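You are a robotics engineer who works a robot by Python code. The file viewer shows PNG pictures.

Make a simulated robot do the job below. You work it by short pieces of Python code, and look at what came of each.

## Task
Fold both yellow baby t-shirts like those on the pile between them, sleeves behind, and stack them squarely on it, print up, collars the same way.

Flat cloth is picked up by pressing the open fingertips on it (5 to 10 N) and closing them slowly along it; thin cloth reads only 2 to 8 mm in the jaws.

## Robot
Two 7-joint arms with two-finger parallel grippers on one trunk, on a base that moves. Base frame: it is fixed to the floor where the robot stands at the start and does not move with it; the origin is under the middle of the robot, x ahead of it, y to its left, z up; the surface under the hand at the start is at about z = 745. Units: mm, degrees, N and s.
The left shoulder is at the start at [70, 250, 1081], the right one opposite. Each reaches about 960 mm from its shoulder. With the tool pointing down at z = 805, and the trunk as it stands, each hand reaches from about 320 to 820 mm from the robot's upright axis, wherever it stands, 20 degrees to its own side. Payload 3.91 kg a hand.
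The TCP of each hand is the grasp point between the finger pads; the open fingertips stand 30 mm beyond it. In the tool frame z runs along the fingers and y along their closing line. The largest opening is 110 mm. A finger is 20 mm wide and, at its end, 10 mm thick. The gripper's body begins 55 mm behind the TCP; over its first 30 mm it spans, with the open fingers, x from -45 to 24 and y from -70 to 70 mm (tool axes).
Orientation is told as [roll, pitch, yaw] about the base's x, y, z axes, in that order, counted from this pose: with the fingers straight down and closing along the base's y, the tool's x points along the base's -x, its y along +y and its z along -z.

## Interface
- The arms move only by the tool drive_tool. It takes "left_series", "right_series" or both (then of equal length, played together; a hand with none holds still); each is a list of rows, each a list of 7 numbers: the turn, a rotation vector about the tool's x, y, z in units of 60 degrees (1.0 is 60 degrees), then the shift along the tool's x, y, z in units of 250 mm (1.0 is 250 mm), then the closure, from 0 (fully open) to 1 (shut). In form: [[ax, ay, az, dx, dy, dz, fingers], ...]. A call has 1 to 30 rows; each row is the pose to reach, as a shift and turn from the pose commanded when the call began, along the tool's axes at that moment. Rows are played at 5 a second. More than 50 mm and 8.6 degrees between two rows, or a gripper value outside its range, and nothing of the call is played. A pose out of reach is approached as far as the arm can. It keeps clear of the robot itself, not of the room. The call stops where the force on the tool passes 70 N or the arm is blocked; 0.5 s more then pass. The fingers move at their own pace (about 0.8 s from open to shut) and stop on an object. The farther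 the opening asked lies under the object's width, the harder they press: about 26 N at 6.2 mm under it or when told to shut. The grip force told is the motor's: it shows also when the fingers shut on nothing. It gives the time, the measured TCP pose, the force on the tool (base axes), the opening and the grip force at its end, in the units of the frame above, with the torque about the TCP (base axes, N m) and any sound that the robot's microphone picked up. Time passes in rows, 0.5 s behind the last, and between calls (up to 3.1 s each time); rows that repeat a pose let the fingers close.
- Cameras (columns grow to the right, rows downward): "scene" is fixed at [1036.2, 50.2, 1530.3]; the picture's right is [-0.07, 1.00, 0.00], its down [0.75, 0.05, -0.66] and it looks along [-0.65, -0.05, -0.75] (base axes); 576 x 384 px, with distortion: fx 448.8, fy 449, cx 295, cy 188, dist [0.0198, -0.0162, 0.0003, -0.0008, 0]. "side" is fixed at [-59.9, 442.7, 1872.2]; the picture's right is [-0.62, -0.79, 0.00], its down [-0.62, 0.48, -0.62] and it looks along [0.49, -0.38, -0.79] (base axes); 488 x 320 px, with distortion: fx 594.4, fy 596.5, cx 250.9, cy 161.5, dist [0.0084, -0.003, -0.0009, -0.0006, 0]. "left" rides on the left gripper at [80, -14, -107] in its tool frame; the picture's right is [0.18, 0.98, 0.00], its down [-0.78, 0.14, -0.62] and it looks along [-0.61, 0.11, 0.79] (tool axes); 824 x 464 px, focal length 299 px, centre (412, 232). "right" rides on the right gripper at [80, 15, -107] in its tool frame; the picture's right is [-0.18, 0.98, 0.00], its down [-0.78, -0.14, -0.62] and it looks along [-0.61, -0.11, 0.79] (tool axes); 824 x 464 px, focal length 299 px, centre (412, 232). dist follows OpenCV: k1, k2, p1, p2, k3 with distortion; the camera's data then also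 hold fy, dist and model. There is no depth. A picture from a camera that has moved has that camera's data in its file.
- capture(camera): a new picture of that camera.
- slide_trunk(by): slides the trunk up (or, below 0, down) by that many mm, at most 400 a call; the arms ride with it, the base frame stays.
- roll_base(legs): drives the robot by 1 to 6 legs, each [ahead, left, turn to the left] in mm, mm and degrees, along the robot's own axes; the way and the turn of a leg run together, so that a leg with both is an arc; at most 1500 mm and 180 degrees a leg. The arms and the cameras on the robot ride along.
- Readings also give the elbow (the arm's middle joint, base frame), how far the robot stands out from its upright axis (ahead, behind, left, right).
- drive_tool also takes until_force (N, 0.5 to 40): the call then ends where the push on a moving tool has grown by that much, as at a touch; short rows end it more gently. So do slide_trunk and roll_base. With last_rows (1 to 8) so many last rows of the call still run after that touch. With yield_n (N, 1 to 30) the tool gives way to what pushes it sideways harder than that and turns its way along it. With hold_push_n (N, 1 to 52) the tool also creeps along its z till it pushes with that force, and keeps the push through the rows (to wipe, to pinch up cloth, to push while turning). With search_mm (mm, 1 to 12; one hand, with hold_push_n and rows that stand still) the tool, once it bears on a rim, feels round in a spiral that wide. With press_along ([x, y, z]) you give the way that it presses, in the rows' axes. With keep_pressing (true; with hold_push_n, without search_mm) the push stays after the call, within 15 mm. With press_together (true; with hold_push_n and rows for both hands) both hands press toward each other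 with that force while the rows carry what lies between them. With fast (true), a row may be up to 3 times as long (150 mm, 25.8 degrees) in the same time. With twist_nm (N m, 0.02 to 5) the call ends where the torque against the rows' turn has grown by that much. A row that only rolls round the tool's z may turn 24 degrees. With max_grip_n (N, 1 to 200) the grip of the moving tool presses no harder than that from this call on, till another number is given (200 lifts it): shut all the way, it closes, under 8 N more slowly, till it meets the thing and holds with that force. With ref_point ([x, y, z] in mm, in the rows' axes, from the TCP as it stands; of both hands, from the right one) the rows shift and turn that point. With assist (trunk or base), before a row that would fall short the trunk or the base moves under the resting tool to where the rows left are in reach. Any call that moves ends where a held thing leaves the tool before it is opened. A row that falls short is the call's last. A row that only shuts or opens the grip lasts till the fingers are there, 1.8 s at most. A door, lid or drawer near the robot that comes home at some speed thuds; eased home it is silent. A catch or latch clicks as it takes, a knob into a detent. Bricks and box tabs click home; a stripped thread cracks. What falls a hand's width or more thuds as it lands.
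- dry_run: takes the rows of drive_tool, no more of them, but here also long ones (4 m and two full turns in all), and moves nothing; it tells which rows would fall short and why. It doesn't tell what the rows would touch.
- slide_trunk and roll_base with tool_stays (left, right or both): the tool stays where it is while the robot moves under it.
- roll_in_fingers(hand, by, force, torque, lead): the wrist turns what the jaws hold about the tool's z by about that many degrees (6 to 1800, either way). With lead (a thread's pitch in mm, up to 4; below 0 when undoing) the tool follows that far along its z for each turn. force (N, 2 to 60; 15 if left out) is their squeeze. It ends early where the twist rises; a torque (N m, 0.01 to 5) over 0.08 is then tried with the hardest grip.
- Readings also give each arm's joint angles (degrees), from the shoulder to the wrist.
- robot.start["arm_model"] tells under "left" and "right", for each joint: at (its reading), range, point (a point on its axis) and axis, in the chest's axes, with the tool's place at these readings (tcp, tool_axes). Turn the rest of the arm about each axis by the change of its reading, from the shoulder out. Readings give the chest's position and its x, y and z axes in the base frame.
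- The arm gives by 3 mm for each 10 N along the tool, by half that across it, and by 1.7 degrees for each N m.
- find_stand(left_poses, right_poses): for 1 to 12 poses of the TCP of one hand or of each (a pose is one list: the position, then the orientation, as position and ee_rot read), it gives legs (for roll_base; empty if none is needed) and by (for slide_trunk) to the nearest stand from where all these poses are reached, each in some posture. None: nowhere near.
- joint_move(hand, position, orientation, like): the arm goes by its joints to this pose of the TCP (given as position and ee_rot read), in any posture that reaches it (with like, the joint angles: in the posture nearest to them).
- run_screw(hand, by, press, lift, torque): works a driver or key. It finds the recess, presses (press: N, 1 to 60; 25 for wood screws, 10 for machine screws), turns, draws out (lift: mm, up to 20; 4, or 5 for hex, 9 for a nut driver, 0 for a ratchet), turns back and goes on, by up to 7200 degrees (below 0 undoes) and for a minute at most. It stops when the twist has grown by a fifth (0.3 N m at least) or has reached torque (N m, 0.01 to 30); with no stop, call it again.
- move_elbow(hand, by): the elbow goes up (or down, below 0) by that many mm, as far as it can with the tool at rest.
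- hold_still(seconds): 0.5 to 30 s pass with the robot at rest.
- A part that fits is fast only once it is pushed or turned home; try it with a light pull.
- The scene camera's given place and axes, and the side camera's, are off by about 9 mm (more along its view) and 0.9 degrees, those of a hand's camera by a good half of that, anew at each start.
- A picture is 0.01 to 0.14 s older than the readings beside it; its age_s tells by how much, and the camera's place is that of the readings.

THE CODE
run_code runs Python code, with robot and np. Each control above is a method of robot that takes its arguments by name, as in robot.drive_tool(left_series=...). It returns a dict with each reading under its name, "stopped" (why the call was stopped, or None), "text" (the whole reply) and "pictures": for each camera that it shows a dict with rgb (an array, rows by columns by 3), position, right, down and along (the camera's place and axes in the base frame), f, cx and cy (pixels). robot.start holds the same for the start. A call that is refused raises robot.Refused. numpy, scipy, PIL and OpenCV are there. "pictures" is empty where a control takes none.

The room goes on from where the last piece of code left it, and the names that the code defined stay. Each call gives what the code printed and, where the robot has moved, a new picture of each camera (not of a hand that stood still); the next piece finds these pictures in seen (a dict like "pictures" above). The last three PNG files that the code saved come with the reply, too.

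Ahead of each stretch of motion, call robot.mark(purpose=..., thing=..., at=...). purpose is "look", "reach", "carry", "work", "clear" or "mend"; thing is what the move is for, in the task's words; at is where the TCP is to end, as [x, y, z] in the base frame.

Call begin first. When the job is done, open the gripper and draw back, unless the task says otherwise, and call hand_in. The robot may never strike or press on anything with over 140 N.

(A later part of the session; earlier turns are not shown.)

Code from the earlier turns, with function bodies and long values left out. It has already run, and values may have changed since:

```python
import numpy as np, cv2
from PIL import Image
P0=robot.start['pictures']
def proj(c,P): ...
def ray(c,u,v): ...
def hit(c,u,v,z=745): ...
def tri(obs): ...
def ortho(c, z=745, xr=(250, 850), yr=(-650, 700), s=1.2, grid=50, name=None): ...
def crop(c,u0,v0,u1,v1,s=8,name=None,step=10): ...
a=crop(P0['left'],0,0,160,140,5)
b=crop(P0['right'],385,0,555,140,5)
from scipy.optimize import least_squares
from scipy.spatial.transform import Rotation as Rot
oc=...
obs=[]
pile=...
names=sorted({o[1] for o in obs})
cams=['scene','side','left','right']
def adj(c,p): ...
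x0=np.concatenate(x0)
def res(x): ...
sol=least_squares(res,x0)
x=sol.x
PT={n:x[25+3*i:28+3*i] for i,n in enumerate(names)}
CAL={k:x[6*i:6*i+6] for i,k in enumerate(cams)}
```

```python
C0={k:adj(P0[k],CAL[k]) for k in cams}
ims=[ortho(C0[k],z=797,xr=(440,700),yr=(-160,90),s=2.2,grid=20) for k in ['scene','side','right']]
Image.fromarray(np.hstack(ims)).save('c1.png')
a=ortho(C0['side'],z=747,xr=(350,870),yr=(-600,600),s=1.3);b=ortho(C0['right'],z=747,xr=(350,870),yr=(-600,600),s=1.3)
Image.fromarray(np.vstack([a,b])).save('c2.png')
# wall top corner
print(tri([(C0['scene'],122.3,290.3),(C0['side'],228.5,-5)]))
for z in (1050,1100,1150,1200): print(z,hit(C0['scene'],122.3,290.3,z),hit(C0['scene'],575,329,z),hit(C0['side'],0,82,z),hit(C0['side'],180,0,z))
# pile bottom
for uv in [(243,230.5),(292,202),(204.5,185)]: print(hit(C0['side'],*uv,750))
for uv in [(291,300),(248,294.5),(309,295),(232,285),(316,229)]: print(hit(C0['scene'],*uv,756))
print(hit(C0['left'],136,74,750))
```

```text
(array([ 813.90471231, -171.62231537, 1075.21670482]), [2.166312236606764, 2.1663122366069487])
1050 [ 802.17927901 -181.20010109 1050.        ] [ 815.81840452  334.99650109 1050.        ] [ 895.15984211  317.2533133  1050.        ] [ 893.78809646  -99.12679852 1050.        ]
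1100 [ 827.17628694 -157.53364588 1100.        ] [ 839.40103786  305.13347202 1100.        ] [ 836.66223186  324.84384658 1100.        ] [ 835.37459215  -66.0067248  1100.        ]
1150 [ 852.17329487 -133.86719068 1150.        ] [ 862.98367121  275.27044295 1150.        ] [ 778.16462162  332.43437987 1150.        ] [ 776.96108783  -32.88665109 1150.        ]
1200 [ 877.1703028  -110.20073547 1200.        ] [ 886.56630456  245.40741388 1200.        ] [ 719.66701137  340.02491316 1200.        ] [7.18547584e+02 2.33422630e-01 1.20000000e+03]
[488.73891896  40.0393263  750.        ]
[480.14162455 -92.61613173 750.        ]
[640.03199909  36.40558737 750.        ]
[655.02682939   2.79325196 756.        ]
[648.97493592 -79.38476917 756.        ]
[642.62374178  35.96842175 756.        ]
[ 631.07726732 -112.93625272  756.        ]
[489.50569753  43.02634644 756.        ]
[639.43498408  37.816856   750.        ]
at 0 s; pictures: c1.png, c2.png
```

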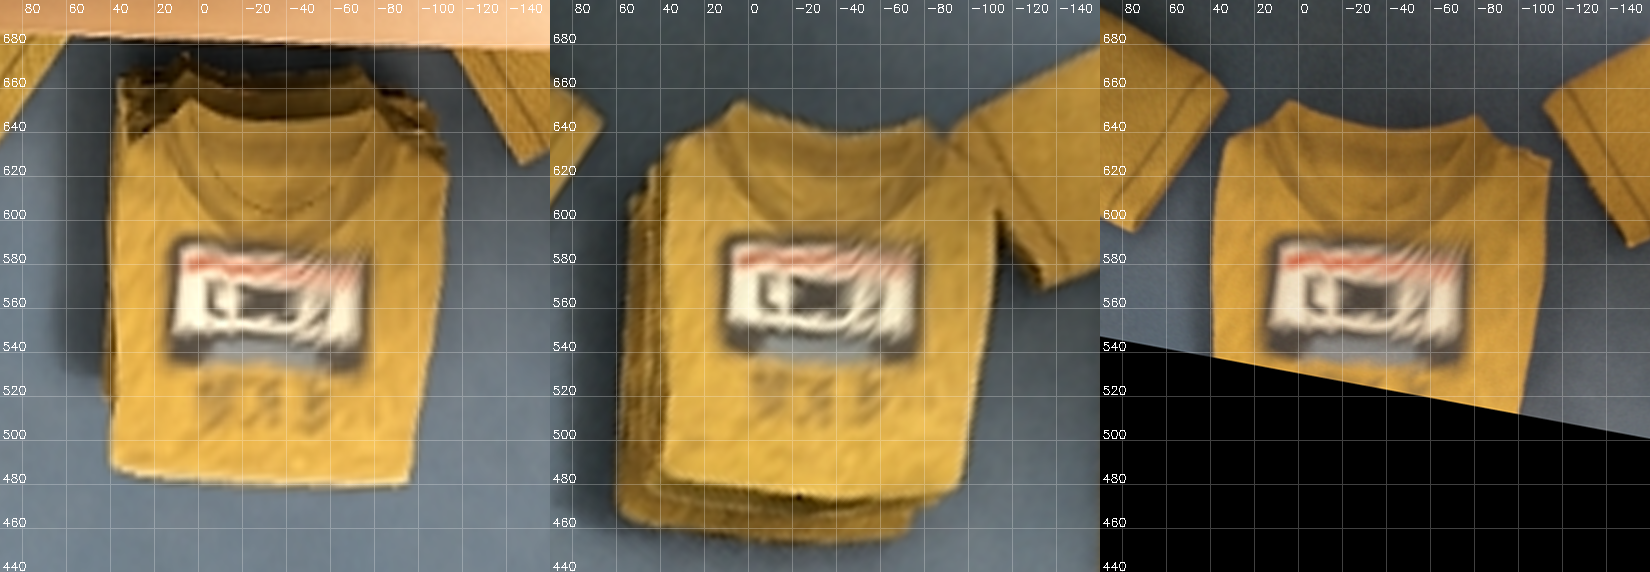

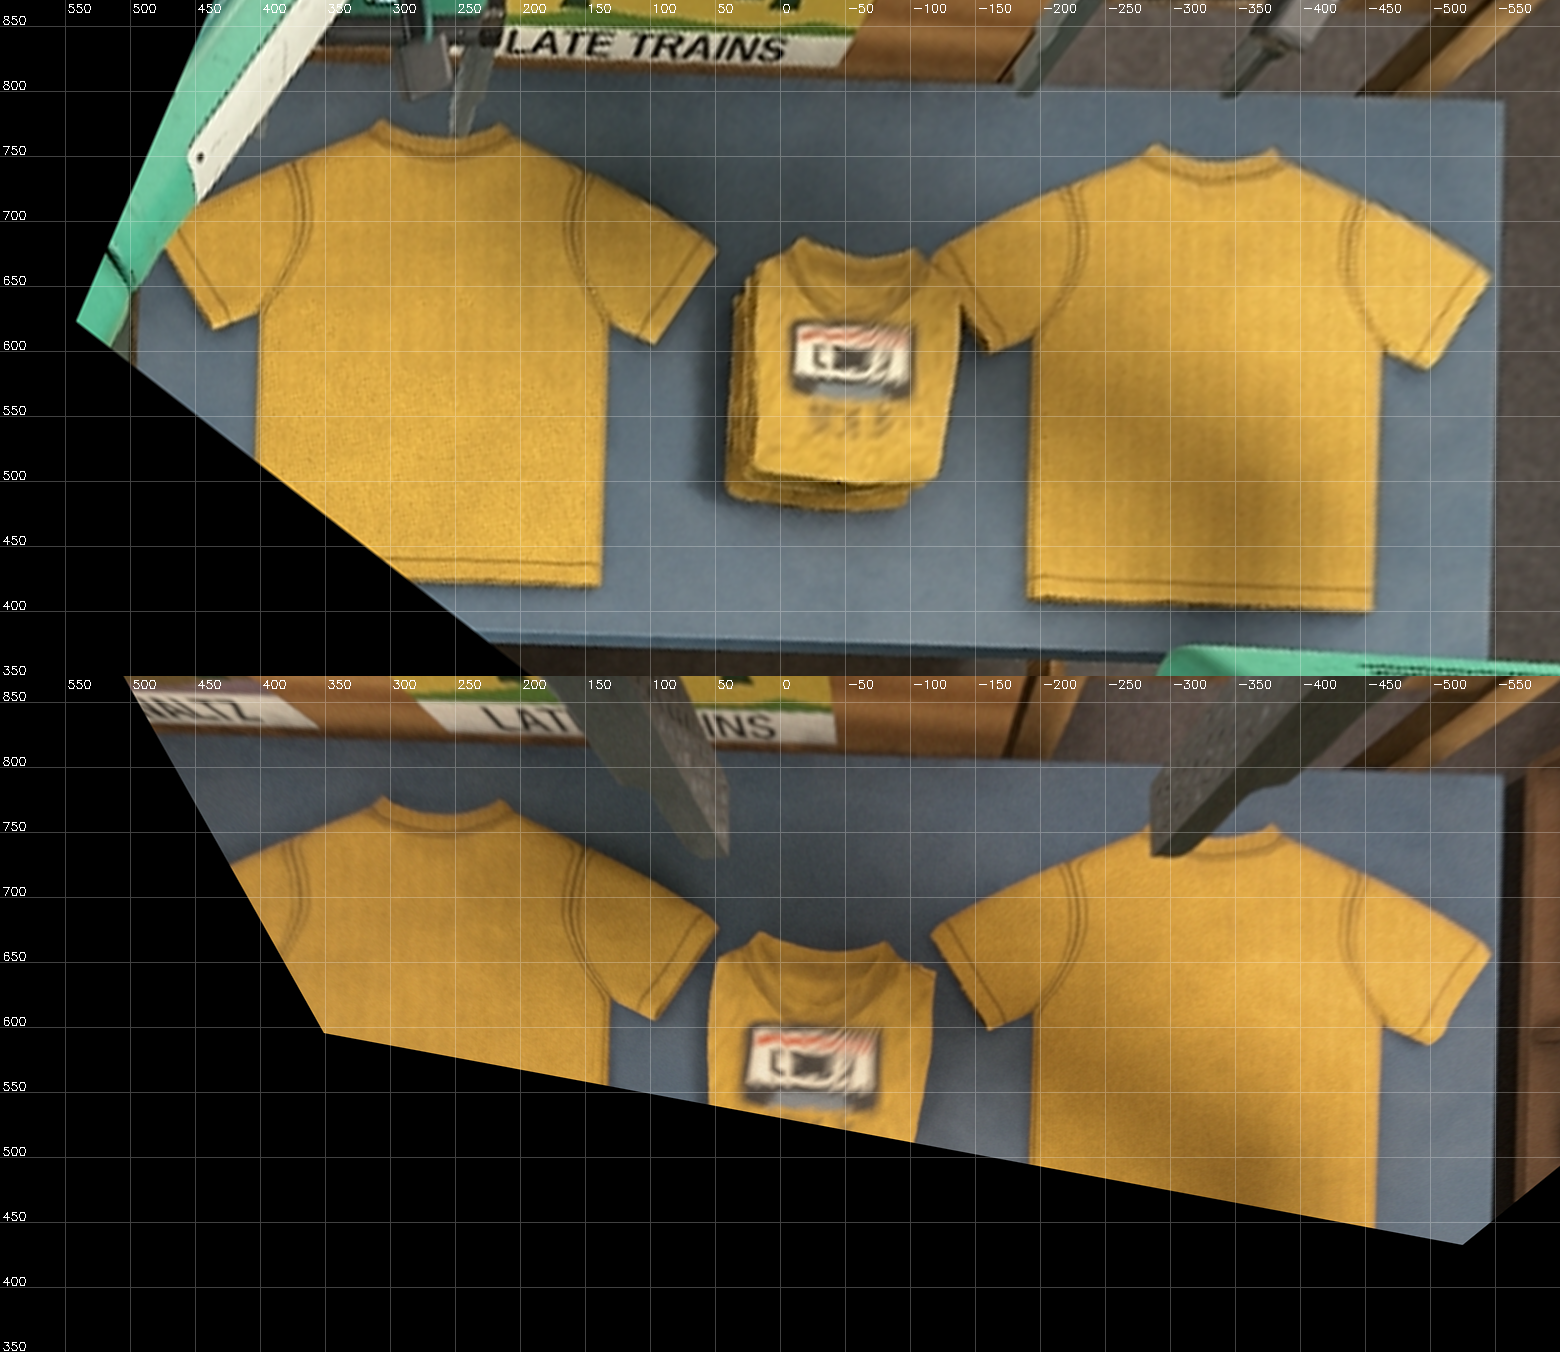

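```python
R0=np.diag([-1.,1,-1])
def RR(rpy): return Rot.from_euler('xyz',rpy,degrees=True).as_matrix()@R0
def rpy_of(R): return Rot.from_matrix(R@R0.T).as_euler('xyz',degrees=True)
def Rw(ax,deg):
    ax=np.array(ax,float); return Rot.from_rotvec(ax/np.linalg.norm(ax)*np.radians(deg)).as_matrix()
S=dict(robot.start)
def upd(r):
    for k,v in r.items():
        if k not in('pictures',): S[k]=v
    return r
def cur(h): return np.array(S[h+'_position'],float),RR(S[h+'_ee_rot'])
def clos(gap): return float(np.clip(1-gap/110.,0,1))
def torows(h,poses,base=None):
    p0,Ra=base if base is not None else cur(h)
    rows=[]
    for p,R,g in poses:
        rv=Rot.from_matrix(Ra.T@R).as_rotvec(degrees=True)/60
        d=Ra.T@(np.array(p)-p0)/250
        rows.append([*map(float,rv),*map(float,d),clos(g)])
    return rows
def tcp(tip,R): return np.array(tip,float)-30*R[:,2]
def tipof(h):
    p,R=cur(h); return p+30*R[:,2]
class Sh:
    def __init__(s,O,a): s.O=np.array([O[0],O[1],0.]); s.a=a; s.u=np.array([np.cos(np.radians(a)),np.sin(np.radians(a)),0]); s.v=np.array([-s.u[1],s.u[0],0])
    def __call__(s,u,v,z): return s.O+u*s.u+v*s.v+np.array([0,0,z])
    def inv(s,p): d=np.array(p)-s.O; return np.array([d@s.u,d@s.v,p[2]])
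    def R(s,yaw=0,lean_v=0,lean_u=0):
        # lean_v>0: wrist leans toward +v ; lean_u>0: wrist leans toward +u
        return Rw(s.v,lean_u)@Rw(s.u,-lean_v)@Rw([0,0,1],s.a+yaw)@R0
SR=Sh((403,-322.2),-1.9); SL=Sh((422.2,271.2),-1.9)
for n in names:
    if n[0]=='R': print(n,np.round(SR.inv(PT[n]),1))
    if n[0]=='L': print(n,np.round(SL.inv(PT[n]),1))
def dry(L=None,Rr=None,off=(0,0,0)):
    kw={}
    off=np.array(off,float)
    if L: kw['left_series']=torows('left',[(np.array(p)-off,R,g) for p,R,g in L])
    if Rr: kw['right_series']=torows('right',[(np.array(p)-off,R,g) for p,R,g in Rr])
    try:
        r=robot.dry_run(**kw); print(r['text']); return r
    except robot.Refused as e: print('REF',e)
def T(sh,u,v,z,g=30,**k):
    R=sh.R(**k); return (tcp(sh(u,v,z),R),R,g)
off=(0,-250,0)
# right far, left near
L=[T(SR,25,115,900),T(SR,25,115,747),T(SR,25,50,760,lean_v=-30),T(SR,25,-115,800),T(SR,25,-115,747),T(SR,25,-50,760,lean_v=30)]
Rr=[T(SR,238,180,900),T(SR,238,180,747),T(SR,238,-20,760,lean_v=-30),T(SR,238,-180,800),T(SR,238,-180,747),T(SR,238,20,760,lean_v=30)]
r=dry(L,Rr,off); print(r.keys())
print('--- left far, right near')
r=dry(Rr,L,off)
```

```text
LarmL [203.7 134.7 746.7]
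LarmR [ 204.2 -133.   746.6]
LcolL [354.3  45.8 747.4]
LcolR [354.5 -46.2 746.3]
LhemL [-2.000e-01  1.337e+02  7.470e+02]
LhemR [ 2.000e-01 -1.336e+02  7.469e+02]
LlowL [189.  170.9 747.3]
LlowR [ 188.1 -168.9  747.5]
LtipL [263.2 216.4 747. ]
LtipR [ 260.6 -215.3  747.2]
RarmL [203.2 134.3 746.9]
RarmR [ 204.5 -134.2  747. ]
RcolL [354.8  47.1 746.9]
RcolR [356.  -46.9 746.7]
RhemL [ -0.9 132.8 747.1]
RhemR [   1.  -133.   746.8]
RlowL [189.4 168.7 747.1]
RlowR [ 188.8 -172.3  747. ]
RtipL [260.5 214.9 747. ]
RtipR [ 260.9 -216.4  746.9]
every row is in reach
dict_keys(['stopped', 'text', 'every row is in reach', 'pictures'])
--- left far, right near
left hand would fall short: row 4, 5 (row 4: joint 2 at its end (1 is at the shoulder); short by 94.0 mm and 18.0 degrees; another posture of the arm reaches the last pose; with assist the robot looks for a place from which the rows are in reach)
at 0 s; pictures: scene, side
```

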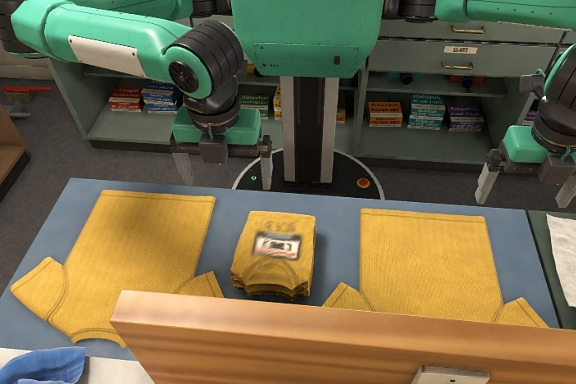

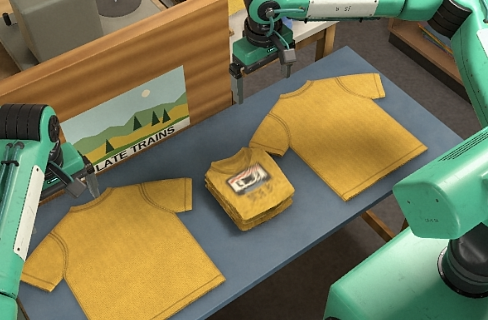

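```python
for yo in (-250,-320):
  off=(0,yo,0)
  for ln in (0,10,20):
    print('--- hem fold, base',yo,'lean',ln)
    L=[T(SR,25,150,900),T(SR,20,58,800,yaw=-90,lean_v=ln),T(SR,20,58,749,yaw=-90,lean_v=ln),T(SR,170,58,890,yaw=-90,lean_v=ln,lean_u=10),T(SR,305,58,770,yaw=-90,lean_v=ln,lean_u=30)]
    Rr=[T(SR,25,-150,900),T(SR,20,-58,800,yaw=90,lean_v=-ln),T(SR,20,-58,749,yaw=90,lean_v=-ln),T(SR,170,-58,890,yaw=90,lean_v=-ln,lean_u=10),T(SR,305,-58,770,yaw=90,lean_v=-ln,lean_u=30)]
    dry(L,Rr,off)
    print('  same yaw')
    Rr=[T(SR,25,-150,900),T(SR,20,-58,800,yaw=-90,lean_v=-ln),T(SR,20,-58,749,yaw=-90,lean_v=-ln),T(SR,170,-58,890,yaw=-90,lean_v=-ln,lean_u=10),T(SR,305,-58,770,yaw=-90,lean_v=-ln,lean_u=30)]
    dry(L,Rr,off)
```

```text
--- hem fold, base -250 lean 0
left hand would fall short: row 5 (row 5: the arm is stretched; short by 33.0 mm and 3.0 degrees; no clear posture reaches the last pose from here; it does with the base 100.0 mm ahead and 0.0 to the left; it does with the tool turned by [-1.0, -30.0, 0.0] degrees about the base axes; with assist the robot looks for a place from which the rows are in reach)
right hand would fall short: row 2, 3, 4, 5 (row 2: joint 7 at its end (1 is at the shoulder); short by 12.0 mm and 8.0 degrees; another posture of the arm reaches the last pose; with assist the robot looks for a place from which the rows are in reach)
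  same yaw
left hand would fall short: row 2, 3, 5 (row 2: the arm would meet the other arm; short by 11.0 mm and 8.0 degrees; no clear posture reaches the last pose from here; it does with the base 100.0 mm ahead and 0.0 to the left; it does with the tool turned by [-1.0, -30.0, 0.0] degrees about the base axes; with assist the robot looks for a place from which the rows are in reach)
right hand would fall short: row 4, 5 (row 4: the arm would meet the other arm; short by 190.0 mm and 10.0 degrees; another posture of the arm reaches the last pose; with assist the robot looks for a place from which the rows are in reach)
--- hem fold, base -250 lean 10
left hand would fall short: row 5 (row 5: the arm is stretched; short by 22.0 mm and 2.0 degrees; no clear posture reaches the last pose from here; it does with the base 100.0 mm ahead and 0.0 to the left; it does with the tool turned by [2.0, -30.0, 4.0] degrees about the base axes; with assist the robot looks for a place from which the rows are in reach)
right hand would fall short: row 2, 3, 4, 5 (row 2: joint 7 at its end (1 is at the shoulder); short by 19.0 mm and 12.0 degrees; another posture of the arm reaches the last pose; with assist the robot looks for a place from which the rows are in reach)
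  same yaw
left hand would fall short: row 5 (row 5: the arm is stretched; short by 22.0 mm and 2.0 degrees; no clear posture reaches the last pose from here; it does with the base 100.0 mm ahead and 0.0 to the left; it does with the tool turned by [2.0, -30.0, 4.0] degrees about the base axes; with assist the robot looks for a place from which the rows are in reach)
--- hem fold, base -250 lean 20
left hand would fall short: row 5 (row 5: the arm is stretched; short by 11.0 mm and 1.0 degrees; the last pose is in reach with the trunk moved by -100.0 mm; with assist the robot looks for a place from which the rows are in reach)
right hand would fall short: row 2, 3, 4, 5 (row 2: joint 7 at its end (1 is at the shoulder); short by 23.0 mm and 16.0 degrees; another posture of the arm reaches the last pose; with assist the robot looks for a place from which the rows are in reach)
  same yaw
left hand would fall short: row 5 (row 5: the arm is stretched; short by 11.0 mm and 1.0 degrees; the last pose is in reach with the trunk moved by -100.0 mm; with assist the robot looks for a place from which the rows are in reach)
--- hem fold, base -320 lean 0
left hand would fall short: row 5 (row 5: joint 4 at its end (1 is at the shoulder); short by 14.0 mm and 1.0 degrees; no clear posture reaches the last pose from here; it does with the base 100.0 mm ahead and 0.0 to the left; it does with the tool turned by [-1.0, -30.0, 0.0] degrees about the base axes; with assist the robot looks for a place from which the rows are in reach)
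right hand would fall short: row 4, 5 (row 4: joint 7 at its end (1 is at the shoulder); short by 200.0 mm and 11.0 degrees; the last pose is in reach with the trunk moved by -50.0 mm; with assist the robot looks for a place from which the rows are in reach)
  same yaw
left hand would fall short: row 2, 3, 5 (row 2: the arm would meet the other arm; short by 12.0 mm and 8.0 degrees; no clear posture reaches the last pose from here; it does with the base 100.0 mm ahead and 0.0 to the left; it does with the tool turned by [-1.0, -30.0, 0.0] degrees about the base axes; with assist the robot looks for a place from which the rows are in reach)
right hand would fall short: row 4, 5 (row 4: the arm would meet the other arm; short by 190.0 mm and 10.0 degrees; the last pose is in reach with the trunk moved by -50.0 mm; with assist the robot looks for a place from which the rows are in reach)
--- hem fold, base -320 lean 10
left hand would fall short: row 5 (row 5: the arm is stretched; short by 5.0 mm and 0.0 degrees; the last pose is in reach with the trunk moved by -50.0 mm; with assist the robot looks for a place from which the rows are in reach)
right hand would fall short: row 2, 3, 4, 5 (row 2: joint 7 at its end (1 is at the shoulder); short by 4.0 mm and 3.0 degrees; another posture of the arm reaches the last pose; with assist the robot looks for a place from which the rows are in reach)
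  same yaw
left hand would fall short: row 5 (row 5: the arm is stretched; short by 5.0 mm and 0.0 degrees; the last pose is in reach with the trunk moved by -50.0 mm; with assist the robot looks for a place from which the rows are in reach)
--- hem fold, base -320 lean 20
right hand would fall short: row 2, 3, 4, 5 (row 2: joint 7 at its end (1 is at the shoulder); short by 6.0 mm and 5.0 degrees; another posture of the arm reaches the last pose; with assist the robot looks for a place from which the rows are in reach)
  same yaw
every row is in reach
at 0 s; pictures: scene, side
```

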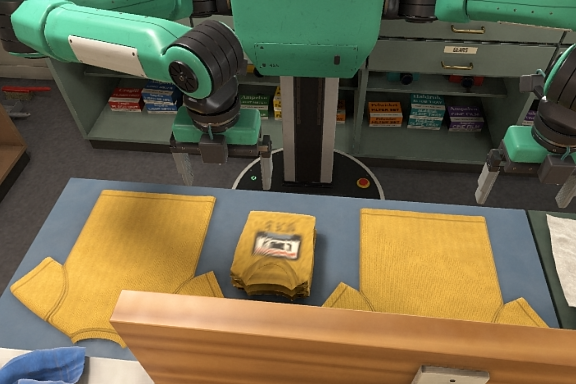

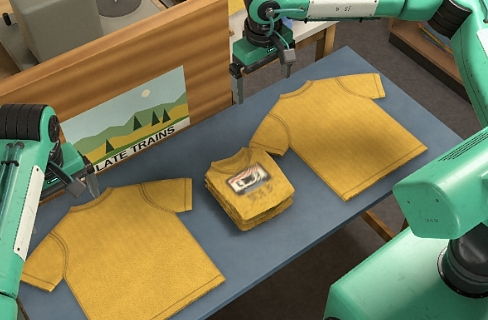

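```python
SP=Sh((477,-28),-3.0)
for off in [(0,-320,0),(30,-320,0),(30,-300,0)]:
    print('=====',off)
    L=[T(SR,25,115,900),T(SR,25,115,747),T(SR,25,50,760,lean_v=-30),T(SR,25,-115,800),T(SR,25,-115,747),T(SR,25,-50,760,lean_v=30)]
    Rr=[T(SR,238,180,900),T(SR,238,180,747),T(SR,238,-20,760,lean_v=-30),T(SR,238,-180,800),T(SR,238,-180,747),T(SR,238,20,760,lean_v=30)]
    dry(L,Rr,off)
    L+=[T(SR,20,100,820),T(SR,20,58,800,yaw=-90,lean_v=8),T(SR,20,58,749,yaw=-90,lean_v=8),T(SR,170,58,890,yaw=-90,lean_v=8,lean_u=5),T(SR,305,58,770,yaw=-90,lean_v=8,lean_u=20),T(SR,305,58,850,yaw=-90,lean_v=8),T(SR,190,0,800,yaw=-90),T(SR,190,0,750,yaw=-90),T(SR,300,0,950,yaw=-90),T(SP,150,-150,1000,yaw=0),T(SP,170,0,1000,yaw=90),T(SP,20,0,820,yaw=90,lean_u=-45)]
    for yw in (-90,90):
        R2=Rr+[T(SR,100,-150,820),T(SR,20,-58,800,yaw=yw,lean_v=-8),T(SR,20,-58,749,yaw=yw,lean_v=-8),T(SR,170,-58,890,yaw=yw,lean_v=-8,lean_u=5),T(SR,305,-58,770,yaw=yw,lean_v=-8,lean_u=20),T(SR,305,-58,850,yaw=yw,lean_v=-8)]+[T(SR,200,-250,900,yaw=yw*0.5)]*6
        print(' yaw',yw);dry(L,R2,off)
```

```text
===== (0, -320, 0)
every row is in reach
 yaw -90
every row is in reach
 yaw 90
right hand would fall short: row 9, 10, 11, 12, 13, 14, 15, 16 (row 9: joint 7 at its end (1 is at the shoulder); short by 34.0 mm and 1.0 degrees; another posture of the arm reaches the last pose; with assist the robot looks for a place from which the rows are in reach)
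===== (30, -320, 0)
every row is in reach
 yaw -90
left hand would fall short: row 18 (row 18: joint 4, 7 at its end (1 is at the shoulder); short by 18.0 mm and 3.0 degrees; the last pose is in reach with the trunk moved by 50.0 mm; with assist the robot looks for a place from which the rows are in reach)
 yaw 90
left hand would fall short: row 18 (row 18: joint 4, 7 at its end (1 is at the shoulder); short by 18.0 mm and 3.0 degrees; the last pose is in reach with the trunk moved by 50.0 mm; with assist the robot looks for a place from which the rows are in reach)
right hand would fall short: row 10, 11, 12, 13 (row 10: joint 7 at its end (1 is at the shoulder); short by 175.0 mm and 4.0 degrees; another posture of the arm reaches the last pose; with assist the robot looks for a place from which the rows are in reach)
===== (30, -300, 0)
every row is in reach
 yaw -90
left hand would fall short: row 18 (row 18: joint 4, 7 at its end (1 is at the shoulder); short by 22.0 mm and 4.0 degrees; the last pose is in reach with the trunk moved by 50.0 mm; with assist the robot looks for a place from which the rows are in reach)
 yaw 90
left hand would fall short: row 18 (row 18: joint 4, 7 at its end (1 is at the shoulder); short by 22.0 mm and 4.0 degrees; the last pose is in reach with the trunk moved by 50.0 mm; with assist the robot looks for a place from which the rows are in reach)
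right hand would fall short: row 10, 11, 12, 13, 14, 15 (row 10: joint 7 at its end (1 is at the shoulder); short by 182.0 mm and 4.0 degrees; another posture of the arm reaches the last pose; with assist the robot looks for a place from which the rows are in reach)
at 0 s; pictures: scene, side
```

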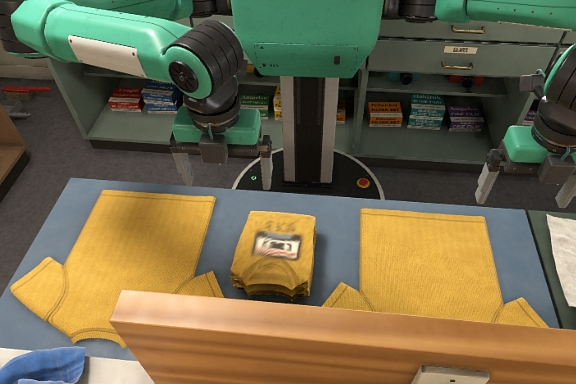

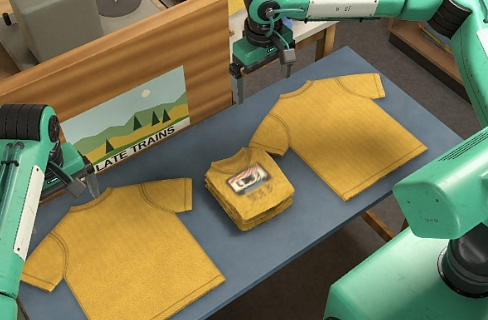

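```python
for uv in [(28,152),(0,200),(90,148),(365,165),(520,178),(50,118),(10,100)]: print('scene',uv,np.round(hit(C0['scene'],*uv,0)))
for uv in [(390,42),(470,100),(325,62),(395,240)]: print('side',uv,np.round(hit(C0['side'],*uv,0)))
for uv in [(233,188),(384,198),(300,148)]: print('base',np.round(hit(C0['scene'],*uv,250)))
# table leg/stretcher
print(np.round(hit(C0['side'],365,215,300)),np.round(hit(C0['side'],390,238,0)))
```

```text
scene (28, 152) [ -421. -1374.     0.]
scene (0, 200) [ -121. -1360.     0.]
scene (90, 148) [ -466. -1083.     0.]
scene (365, 165) [-431.  254.    0.]
scene (520, 178) [-391.  952.    0.]
scene (50, 118) [ -672. -1374.     0.]
scene (10, 100) [ -805. -1655.     0.]
side (390, 42) [ 1250. -1399.     0.]
side (470, 100) [  775. -1400.     0.]
side (325, 62) [ 1336. -1066.     0.]
side (395, 240) [ 489. -638.    0.]
base [ -41. -280.  250.]
base [-27. 285. 250.]
base [-271.  -41.  250.]
[ 521. -456.  300.] [ 506. -630.    0.]
at 0 s; pictures: none, as the robot has not moved
```

```python
robot.mark(purpose="reach",thing="right yellow baby t-shirt",at=[602,-415,1048])
r=upd(robot.roll_base(legs=[[0,-320,0]])); print(r['text'])
```

```text
time_s: 2.0
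left_position: [592.0, 27.2, 1027.6]
left_ee_rot: [0.0, 0.6, -0.2]
left_contact_force: [0.2, -0.2, -0.2]
left_moment: [0.02, 0.01, 0.0]
left_finger_gap: 110.0
left_gripper_force: 0.0
left_joint angles: [110.8, 56.2, -98.0, 95.8, 102.7, -98.3, 39.7]
left_elbow: [295.9, 249.0, 1163.0]
right_position: [601.7, -421.0, 1048.2]
right_ee_rot: [-0.1, 0.3, -0.1]
right_contact_force: [0.0, -0.3, 0.0]
right_moment: [0.01, -0.01, 0.0]
right_finger_gap: 110.0
right_gripper_force: 0.2
right_joint angles: [106.3, 27.2, -89.2, 90.1, -75.5, 98.3, -116.0]
right_elbow: [419.1, -738.1, 1183.9]
trunk travel left (down, up): [-516.0, 424.0]
robot x, y, heading: [-0.8, -320.9, -0.1]
stands out: [660.0, 290.0, 650.0, 490.0]
chest position: [4.3, -324.3, 1080.8]
chest axes: [[1.0, -0.0021, -0.0042], [0.0021, 1.0, 0.0022], [0.0042, -0.0022, 1.0]]
at 2 s; pictures: scene, right, left, side
```

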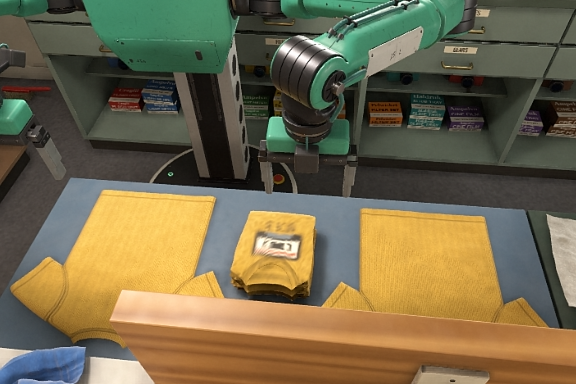

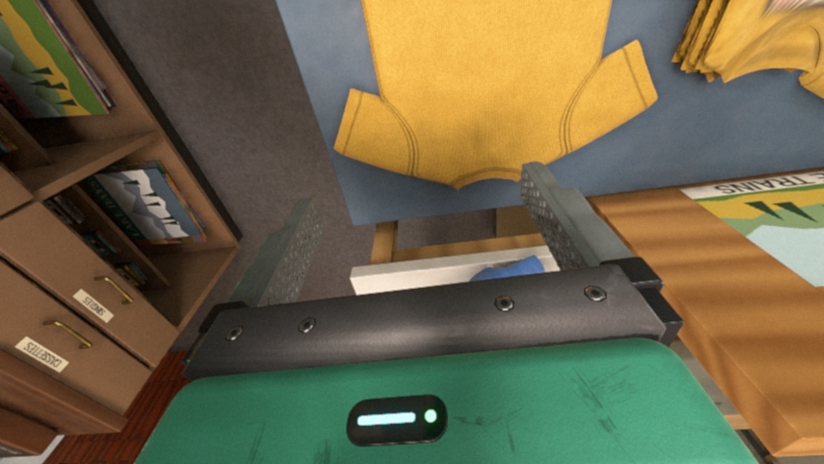

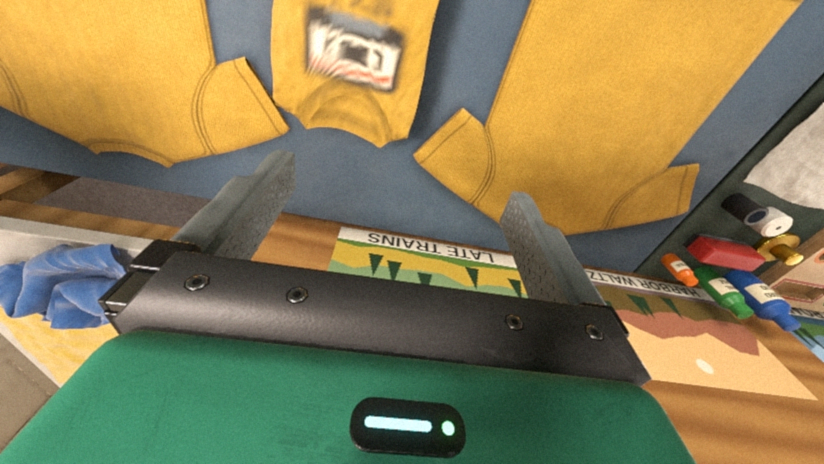

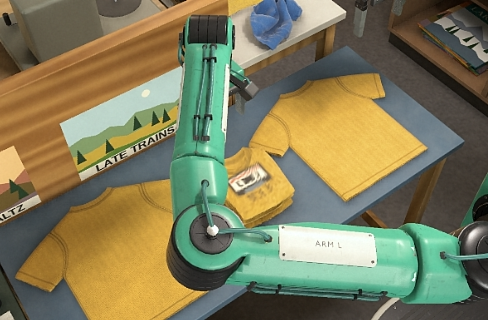

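```python
P1={k:dict(v) for k,v in seen.items()}
S1=dict(S)
a=np.hstack([crop(P1['right'],280,185,340,245,7),crop(P1['right'],505,150,565,210,7)])
b=np.hstack([crop(P1['left'],250,140,310,200,7),crop(P1['left'],485,180,545,240,7)])
Image.fromarray(np.vstack([a,b])).save('c1.png')
for h in ['right','left']:
    p,R=cur(h)
    print(h,[np.round(proj(P1[h],p+R@np.array([x,y,30.])),1) for y in(-55,55) for x in (10,-10)])
a=ortho(P1['right']);b=ortho(P1['left'])
Image.fromarray(np.vstack([a,b])).save('o_hands.png')
```

```text
right [array([306.9, 194.2]), array([320.7, 224.1]), array([520.2, 159.1]), array([518.7, 194. ])]
left [array([306.3, 158.6]), array([307.6, 193.8]), array([520.1, 193.7]), array([506.1, 223.8])]
at 2 s; pictures: c1.png, o_hands.png
```

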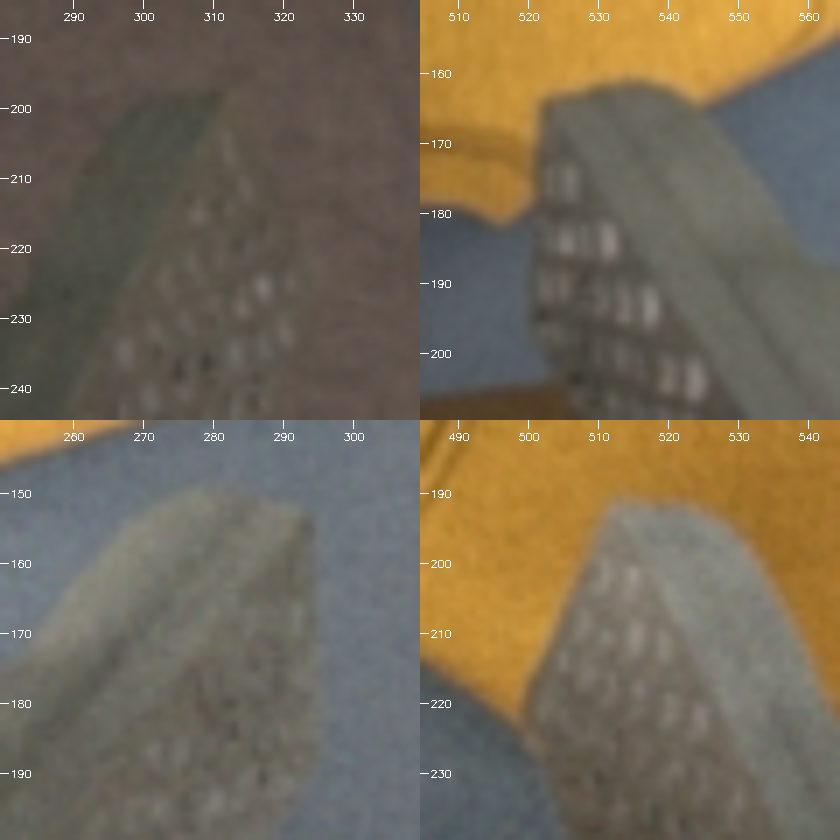

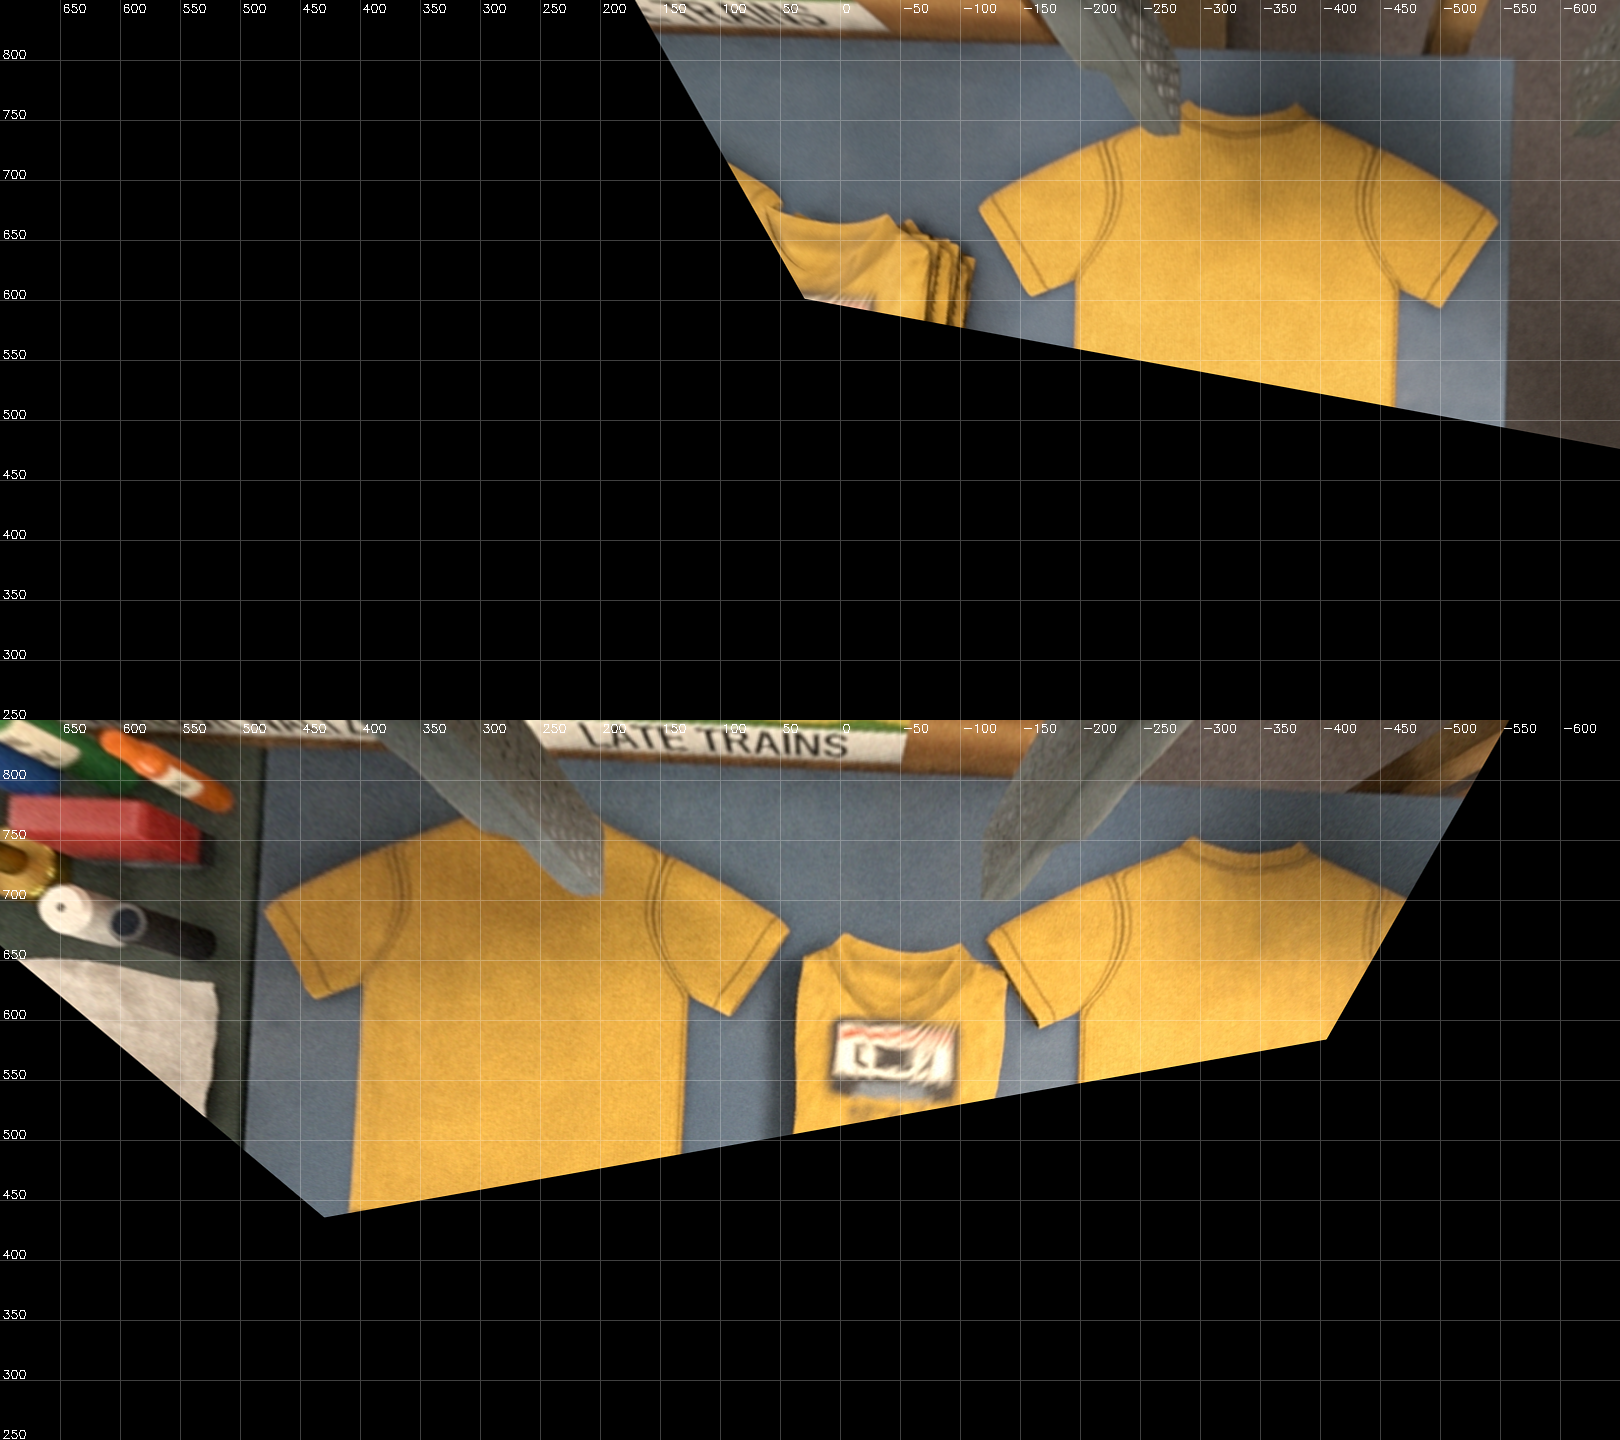

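```python
def adjc(c,p):
    # correction in the camera's own frame
    M=np.stack([c['right'],c['down'],c['along']],1).astype(float)
    M2=M@Rot.from_rotvec(np.radians(p[3:6])).as_matrix(); d=dict(c)
    d['position']=np.array(c['position'])+M@p[:3]
    d['right'],d['down'],d['along']=M2[:,0],M2[:,1],M2[:,2]
    return d
views={('scene',0):P0['scene'],('side',0):P0['side'],('left',0):P0['left'],('right',0):P0['right'],('left',1):P1['left'],('right',1):P1['right']}
OBS=[((k,0),n,uv) for k,n,uv in obs]
oc1={'right':dict(RtipL=(979,208),RlowL=(1031,297),RarmL=(1076,281),RcolL=(1187,100),RcolR=(1298,103),RtipR=(1498,222),RlowR=(1440,308),RarmR=(1399,289),TfarR=(1514,58),PcolR=(888,214)),
'left':dict(LtipL=(264,189),LlowL=(316,280),LarmL=(362,265),LtipR=(790,211),LlowR=(729,296),LarmR=(688,276),RtipL=(987,219),RlowL=(1040,308),RarmL=(1081,292),RcolL=(1192,117),RcolR=(1301,122),PcolL=(845,213),PcolR=(961,223),PshL=(803,238),PshR=(1007,254))}
for k,d in oc1.items():
    for n,(c,r) in d.items(): OBS.append(((k,1),n,proj(P1[k],[850-r/1.2,700-c/1.2,745])))
FT={'right':[((10,-55),(311.5,197.5)),((-10,-55),(324.5,227)),((10,55),(521.5,163.5)),((-10,55),(520.3,197))],
'left':[((10,-55),(294,152.5)),((-10,-55),(295.5,187)),((10,55),(512,190.5)),((-10,55),(499,221))]}
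hv=[v for v in views if v[0] in('left','right')]
def unpack(x):
    cal={k:x[6*i:6*i+6] for i,k in enumerate(cams)}
    pe={v:x[25+6*i:31+6*i] for i,v in enumerate(hv)}
    o=25+6*len(hv)
    pts={n:x[o+3*i:o+3+3*i] for i,n in enumerate(names)}
    return cal,x[24],pe,pts
def res2(x):
    cal,zt,pe,pts=unpack(x); r=[]
    C={}
    for v,c in views.items():
        C[v]=adjc(c,cal[v[0]])
        if v in pe: C[v]=adj(C[v],pe[v])
    for v,n,uv in OBS: r+=list((proj(C[v],pts[n])-uv)/(0.7 if n[0]!='P' else 1.3))
    for i,k in enumerate(cams):
        s=1 if i<2 else 0.55
        r+=list(cal[k][:3]/(6*s))+list(cal[k][3:]/(0.55*s))
    for v in hv: r+=list(pe[v][:3]/2.0)+list(pe[v][3:]/0.2)
    for h in FT:
        p=np.array(S1[h+'_position']);R=RR(S1[h+'_ee_rot']);c=adjc(P1[h],cal[h])
        for (a,b),uv in FT[h]: r+=list((proj(c,p+R@np.array([a,b,30.]))-uv)/1.0)
    for n in names:
        if n[0]!='P': r.append((pts[n][2]-zt+(2 if n[0]=='T' else 0))/1.0)
    r.append((zt-747)/4)
    return np.array(r)
x0=np.concatenate([np.zeros(24),[747.],np.zeros(6*len(hv))]+[PT[n] for n in names])
sol=least_squares(res2,x0); CAL,zt,pe,PT=unpack(sol.x)
print(sol.cost,len(sol.fun),zt)
for k in cams: print(k,np.round(CAL[k],2))
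for v in hv: print(v,np.round(pe[v],2))
for n in names: print(n,np.round(PT[n],1),np.round((SR if n[0]=='R' else SL if n[0]=='L' else SP).inv(PT[n]),1)[:2])
def cam(k,pics=None): return adjc((pics or seen)[k],CAL[k])
```

```text
31.1268993254097 286 745.8004021825395
scene [-4.5   4.16 -8.75 -0.37 -0.52  0.35]
side [ 1.43  2.78  3.82 -0.12 -0.24 -0.17]
left [ 5.33  1.23  2.74 -0.28 -0.04 -0.59]
right [-1.3  -1.25 -2.29  0.1  -0.1   0.07]
('left', 0) [ 0.53 -0.72  0.35 -0.09 -0.05  0.14]
('right', 0) [-1.46 -0.35  0.36 -0.02  0.   -0.02]
('left', 1) [ 0.25  1.07  0.15 -0.07 -0.11 -0.01]
('right', 1) [-0.25  0.55 -0.47  0.04  0.07 -0.06]
LarmL [630.7 400.2 745.4] [204.2 135.9]
LarmR [623.7 131.5 745.4] [ 206.  -132.9]
LcolL [780.  306.4 746.1] [356.4  47.1]
LcolR [777.4 214.1 745. ] [356.9 -45.3]
LhemL [426.9 405.5 745.8] [  0.2 134.4]
LhemR [418.9 137.5 745.7] [   1.1 -133.8]
LlowL [617.4 436.9 746.1] [189.6 172.1]
LlowR [606.6  96.2 746.5] [ 190.1 -168.8]
LtipL [692.3 480.2 746. ] [263.  217.8]
LtipR [678.   47.1 746.1] [ 263.1 -215.5]
PcolL [657.1   3.4 795.1] [178.2  40.7]
PcolR [651.7 -81.7 791.7] [177.3 -44.5]
PnL [488.8  39.  795.9] [ 8.3 67.5]
PnR [481.  -96.1 794.5] [  7.6 -67.8]
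Pprint [594.6  11.1 798.7] [115.4  45.2]
PshL [637.3  32.7 796. ] [156.9  69.1]
PshR [ 627.2 -114.   799.1] [154.5 -78. ]
RarmL [ 612.9 -196.3  745.2] [205.6 132.8]
RarmR [ 605.2 -465.6  745.5] [ 206.9 -136.6]
RcolL [ 761.9 -289.4  745.4] [357.6  44.7]
RcolR [ 759.6 -382.4  745.2] [358.4 -48.4]
RhemL [ 407.9 -190.7  745.9] [  0.6 131.6]
RhemR [ 401.4 -457.2  745.6] [   2.9 -135. ]
RlowL [ 599.3 -160.7  746.8] [190.8 167.9]
RlowR [ 588.5 -501.2  746.5] [ 191.3 -172.7]
RtipL [ 673.1 -117.   745.9] [263.2 214.1]
RtipR [ 659.6 -548.8  745.9] [ 264. -218.]
TfarR [ 797.7 -562.5  743.5] [ 348.2 -517. ]
at 2 s; pictures: none, as the robot has not moved
```

```python
from scipy.spatial.transform import Slerp
from scipy.interpolate import CubicSpline, PchipInterpolator
SR=Sh((404.7,-324.0),-1.9); SL=Sh((422.9,271.5),-1.9)
def spline(h,wps,n,ts=None,start=None,ease=0.6):
    """wps: list of (tcp,R,gap); smooth path from current pose; n rows"""
    p0,Ra=start[:2] if start else cur(h); g0=start[2] if start else S[h+'_finger_gap']
    Pp=np.array([p0]+[w[0] for w in wps]); Rs=[Ra]+[w[1] for w in wps]; G=[g0]+[w[2] for w in wps]
    if ts is None:
        d=[max(np.linalg.norm(Pp[i+1]-Pp[i])/45,Rot.from_matrix(Rs[i].T@Rs[i+1]).magnitude()*57.3/8,0.3) for i in range(len(wps))]
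        ts=np.concatenate([[0],np.cumsum(d)])/sum(d)
    else: ts=np.array([0]+list(ts))
    s=np.arange(1,n+1)/n; s=(1-ease)*s+ease*(0.5-0.5*np.cos(np.pi*s)); s=np.clip(s,0,1)
    f=PchipInterpolator(ts,Pp); sl=Slerp(ts,Rot.from_matrix(np.array(Rs)))
    return [(f(t),sl(t).as_matrix(),float(np.interp(t,ts,G))) for t in s]
def steps(h,poses):
    p,R=cur(h); m=0;a=0
    for q,Q,g in poses:
        m=max(m,np.linalg.norm(q-p)); a=max(a,Rot.from_matrix(R.T@Q).magnitude()*57.3); p,R=q,Q
    return m,a
def plan(L=None,Rr=None,tsL=None,tsR=None,nmin=3,vmax=46,amax=8.0,ease=0.6):
    for n in range(nmin,31):
        a=spline('left',L,n,tsL,ease=ease) if L else None; b=spline('right',Rr,n,tsR,ease=ease) if Rr else None
        ok=True
        for h,q in(('left',a),('right',b)):
            if q:
                m,an=steps(h,q); ok&=(m<=vmax and an<=amax)
        if ok: return a,b
    raise Exception('too long')
def brief(r):
    print('t',r['time_s'],'stopped',r['stopped'])
    for h in('left','right'):
        print(h,'tip',np.round(tipof(h),1),'rot',S[h+'_ee_rot'],'F',S[h+'_contact_force'],'M',S[h+'_moment'],'gap',S[h+'_finger_gap'],'gf',S[h+'_gripper_force'],'j',S[h+'_joint angles'])
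    ex=[l for l in r['text'].split('\n') if not any(l.startswith(k) for k in('time_s','left_','right_','trunk travel','robot x','stands','chest'))]
    if ex: print('\n'.join(ex))
def go(a=None,b=None,check=True,**kw):
    k={}
    if a: k['left_series']=torows('left',a)
    if b: k['right_series']=torows('right',b)
    if check:
        d=robot.dry_run(**k)
        if 'every row is in reach' not in d['text']: print('NOT RUN:',d['text']); return None
    r=upd(robot.drive_tool(**k,**kw)); brief(r); return r
L=[T(SR,40,0,900,g=60),T(SR,22,-108,790,g=30),T(SR,22,-108,760,g=30)]
Rr=[T(SR,238,-172,820,g=36),T(SR,238,-172,760,g=36)]
a,b=plan(L,Rr); print(len(a))
robot.mark(purpose="reach",thing="right yellow baby t-shirt: outer hem corner and sleeve",at=[float(v) for v in Rr[-1][0]])
r=go(a,b)
```

```text
17
t 6.5 stopped None
left tip [ 422.2 -432.2  761. ] rot [-0.2, 0.2, -1.7] F [0.0, 0.0, -0.2] M [0.0, 0.01, 0.0] gap 29.1 gf 0.0 j [93.4, 1.5, -107.5, 103.5, 89.1, -72.1, 100.0]
right tip [ 636.5 -502.4  760.9] rot [-0.1, 0.1, -1.7] F [-0.1, -0.2, -0.1] M [0.01, -0.01, 0.0] gap 35.0 gf 0.0 j [86.9, 35.0, -99.4, 89.5, -92.7, 78.8, -123.5]
left joints allow a turn about the tool's z of: [270.0, -70.0]
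right joints allow a turn about the tool's z of: [290.0, -40.0]
at 7 s; pictures: scene, right, left, side
```

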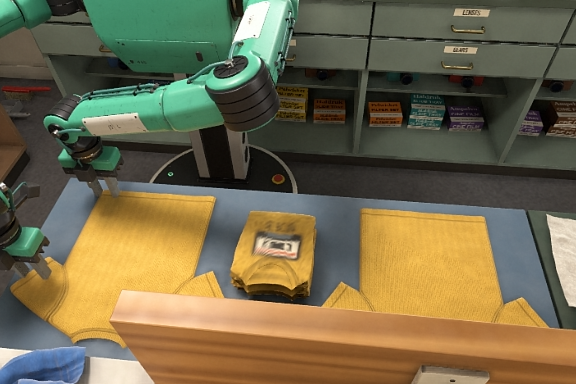

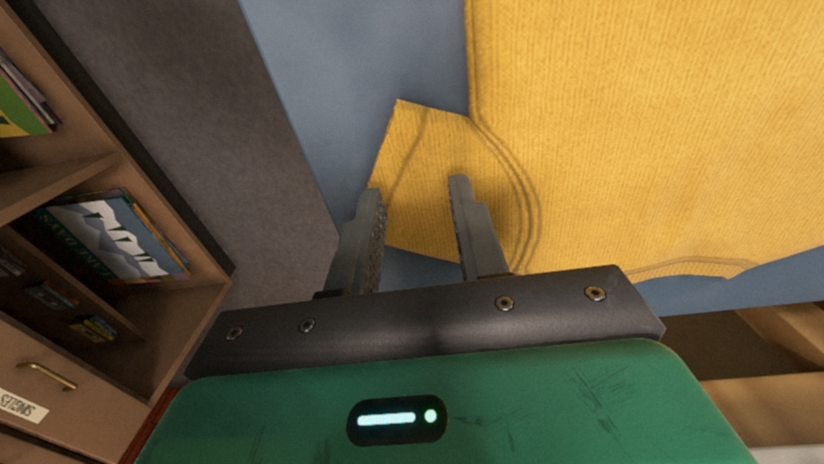

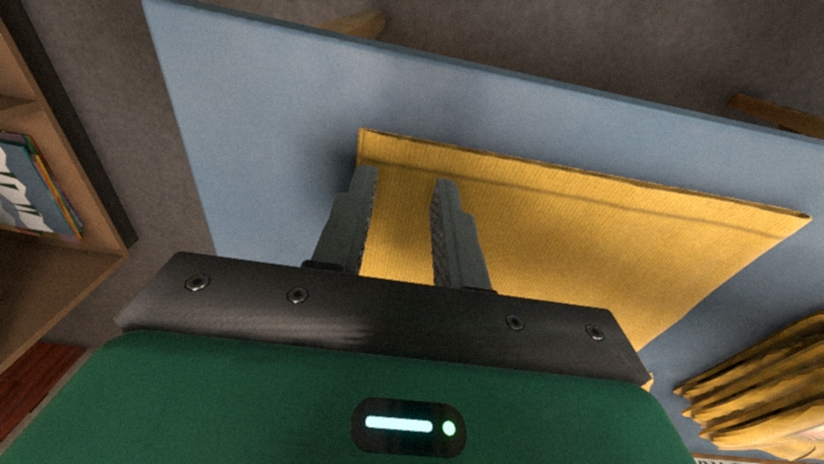

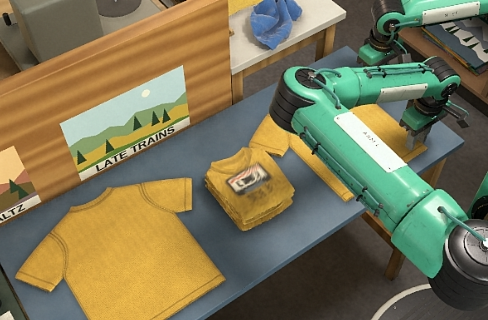

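```python
def foot(h,z=747,c=None,im=None,s=1):
    p,R=cur(h); g=S[h+'_finger_gap']; c=c or cam(h); im=np.array(c['rgb']).copy() if im is None else im
    t=p+30*R[:,2]; t=t+R[:,2]*(z-t[2])/R[2,2]
    for sg in(-1,1):
        q=[t+R@np.array([x,sg*y,0]) for x,y in((10,g/2),(10,g/2+10),(-10,g/2+10),(-10,g/2))]
        cv2.polylines(im,[np.round(proj(c,np.array(q))).astype(np.int32)],True,(255,0,0),1)
    return im
a=crop(foot('left'),320,100,520,260,4);b=crop(foot('right'),330,80,530,240,4)
Image.fromarray(np.hstack([a,b])).save('c1.png')
crop(seen['left'],640,170,824,464,4,'c2.png')
print(SR.inv(hit(cam('left'),360,129,747)),SR.inv(hit(cam('left'),810,217,747)),SR.inv(hit(cam('right'),397,99,747)),SR.inv(hit(cam('right'),469,117,747)))
```

```text
[-4.35887535e-01 -1.34097524e+02  7.47000000e+02] [6.67201266e-01 1.35995849e+02 7.47000000e+02] [ 190.72261483 -171.5118664   747.        ] [ 205.27403235 -138.13483991  747.        ]
at 7 s; pictures: c1.png, c2.png
```

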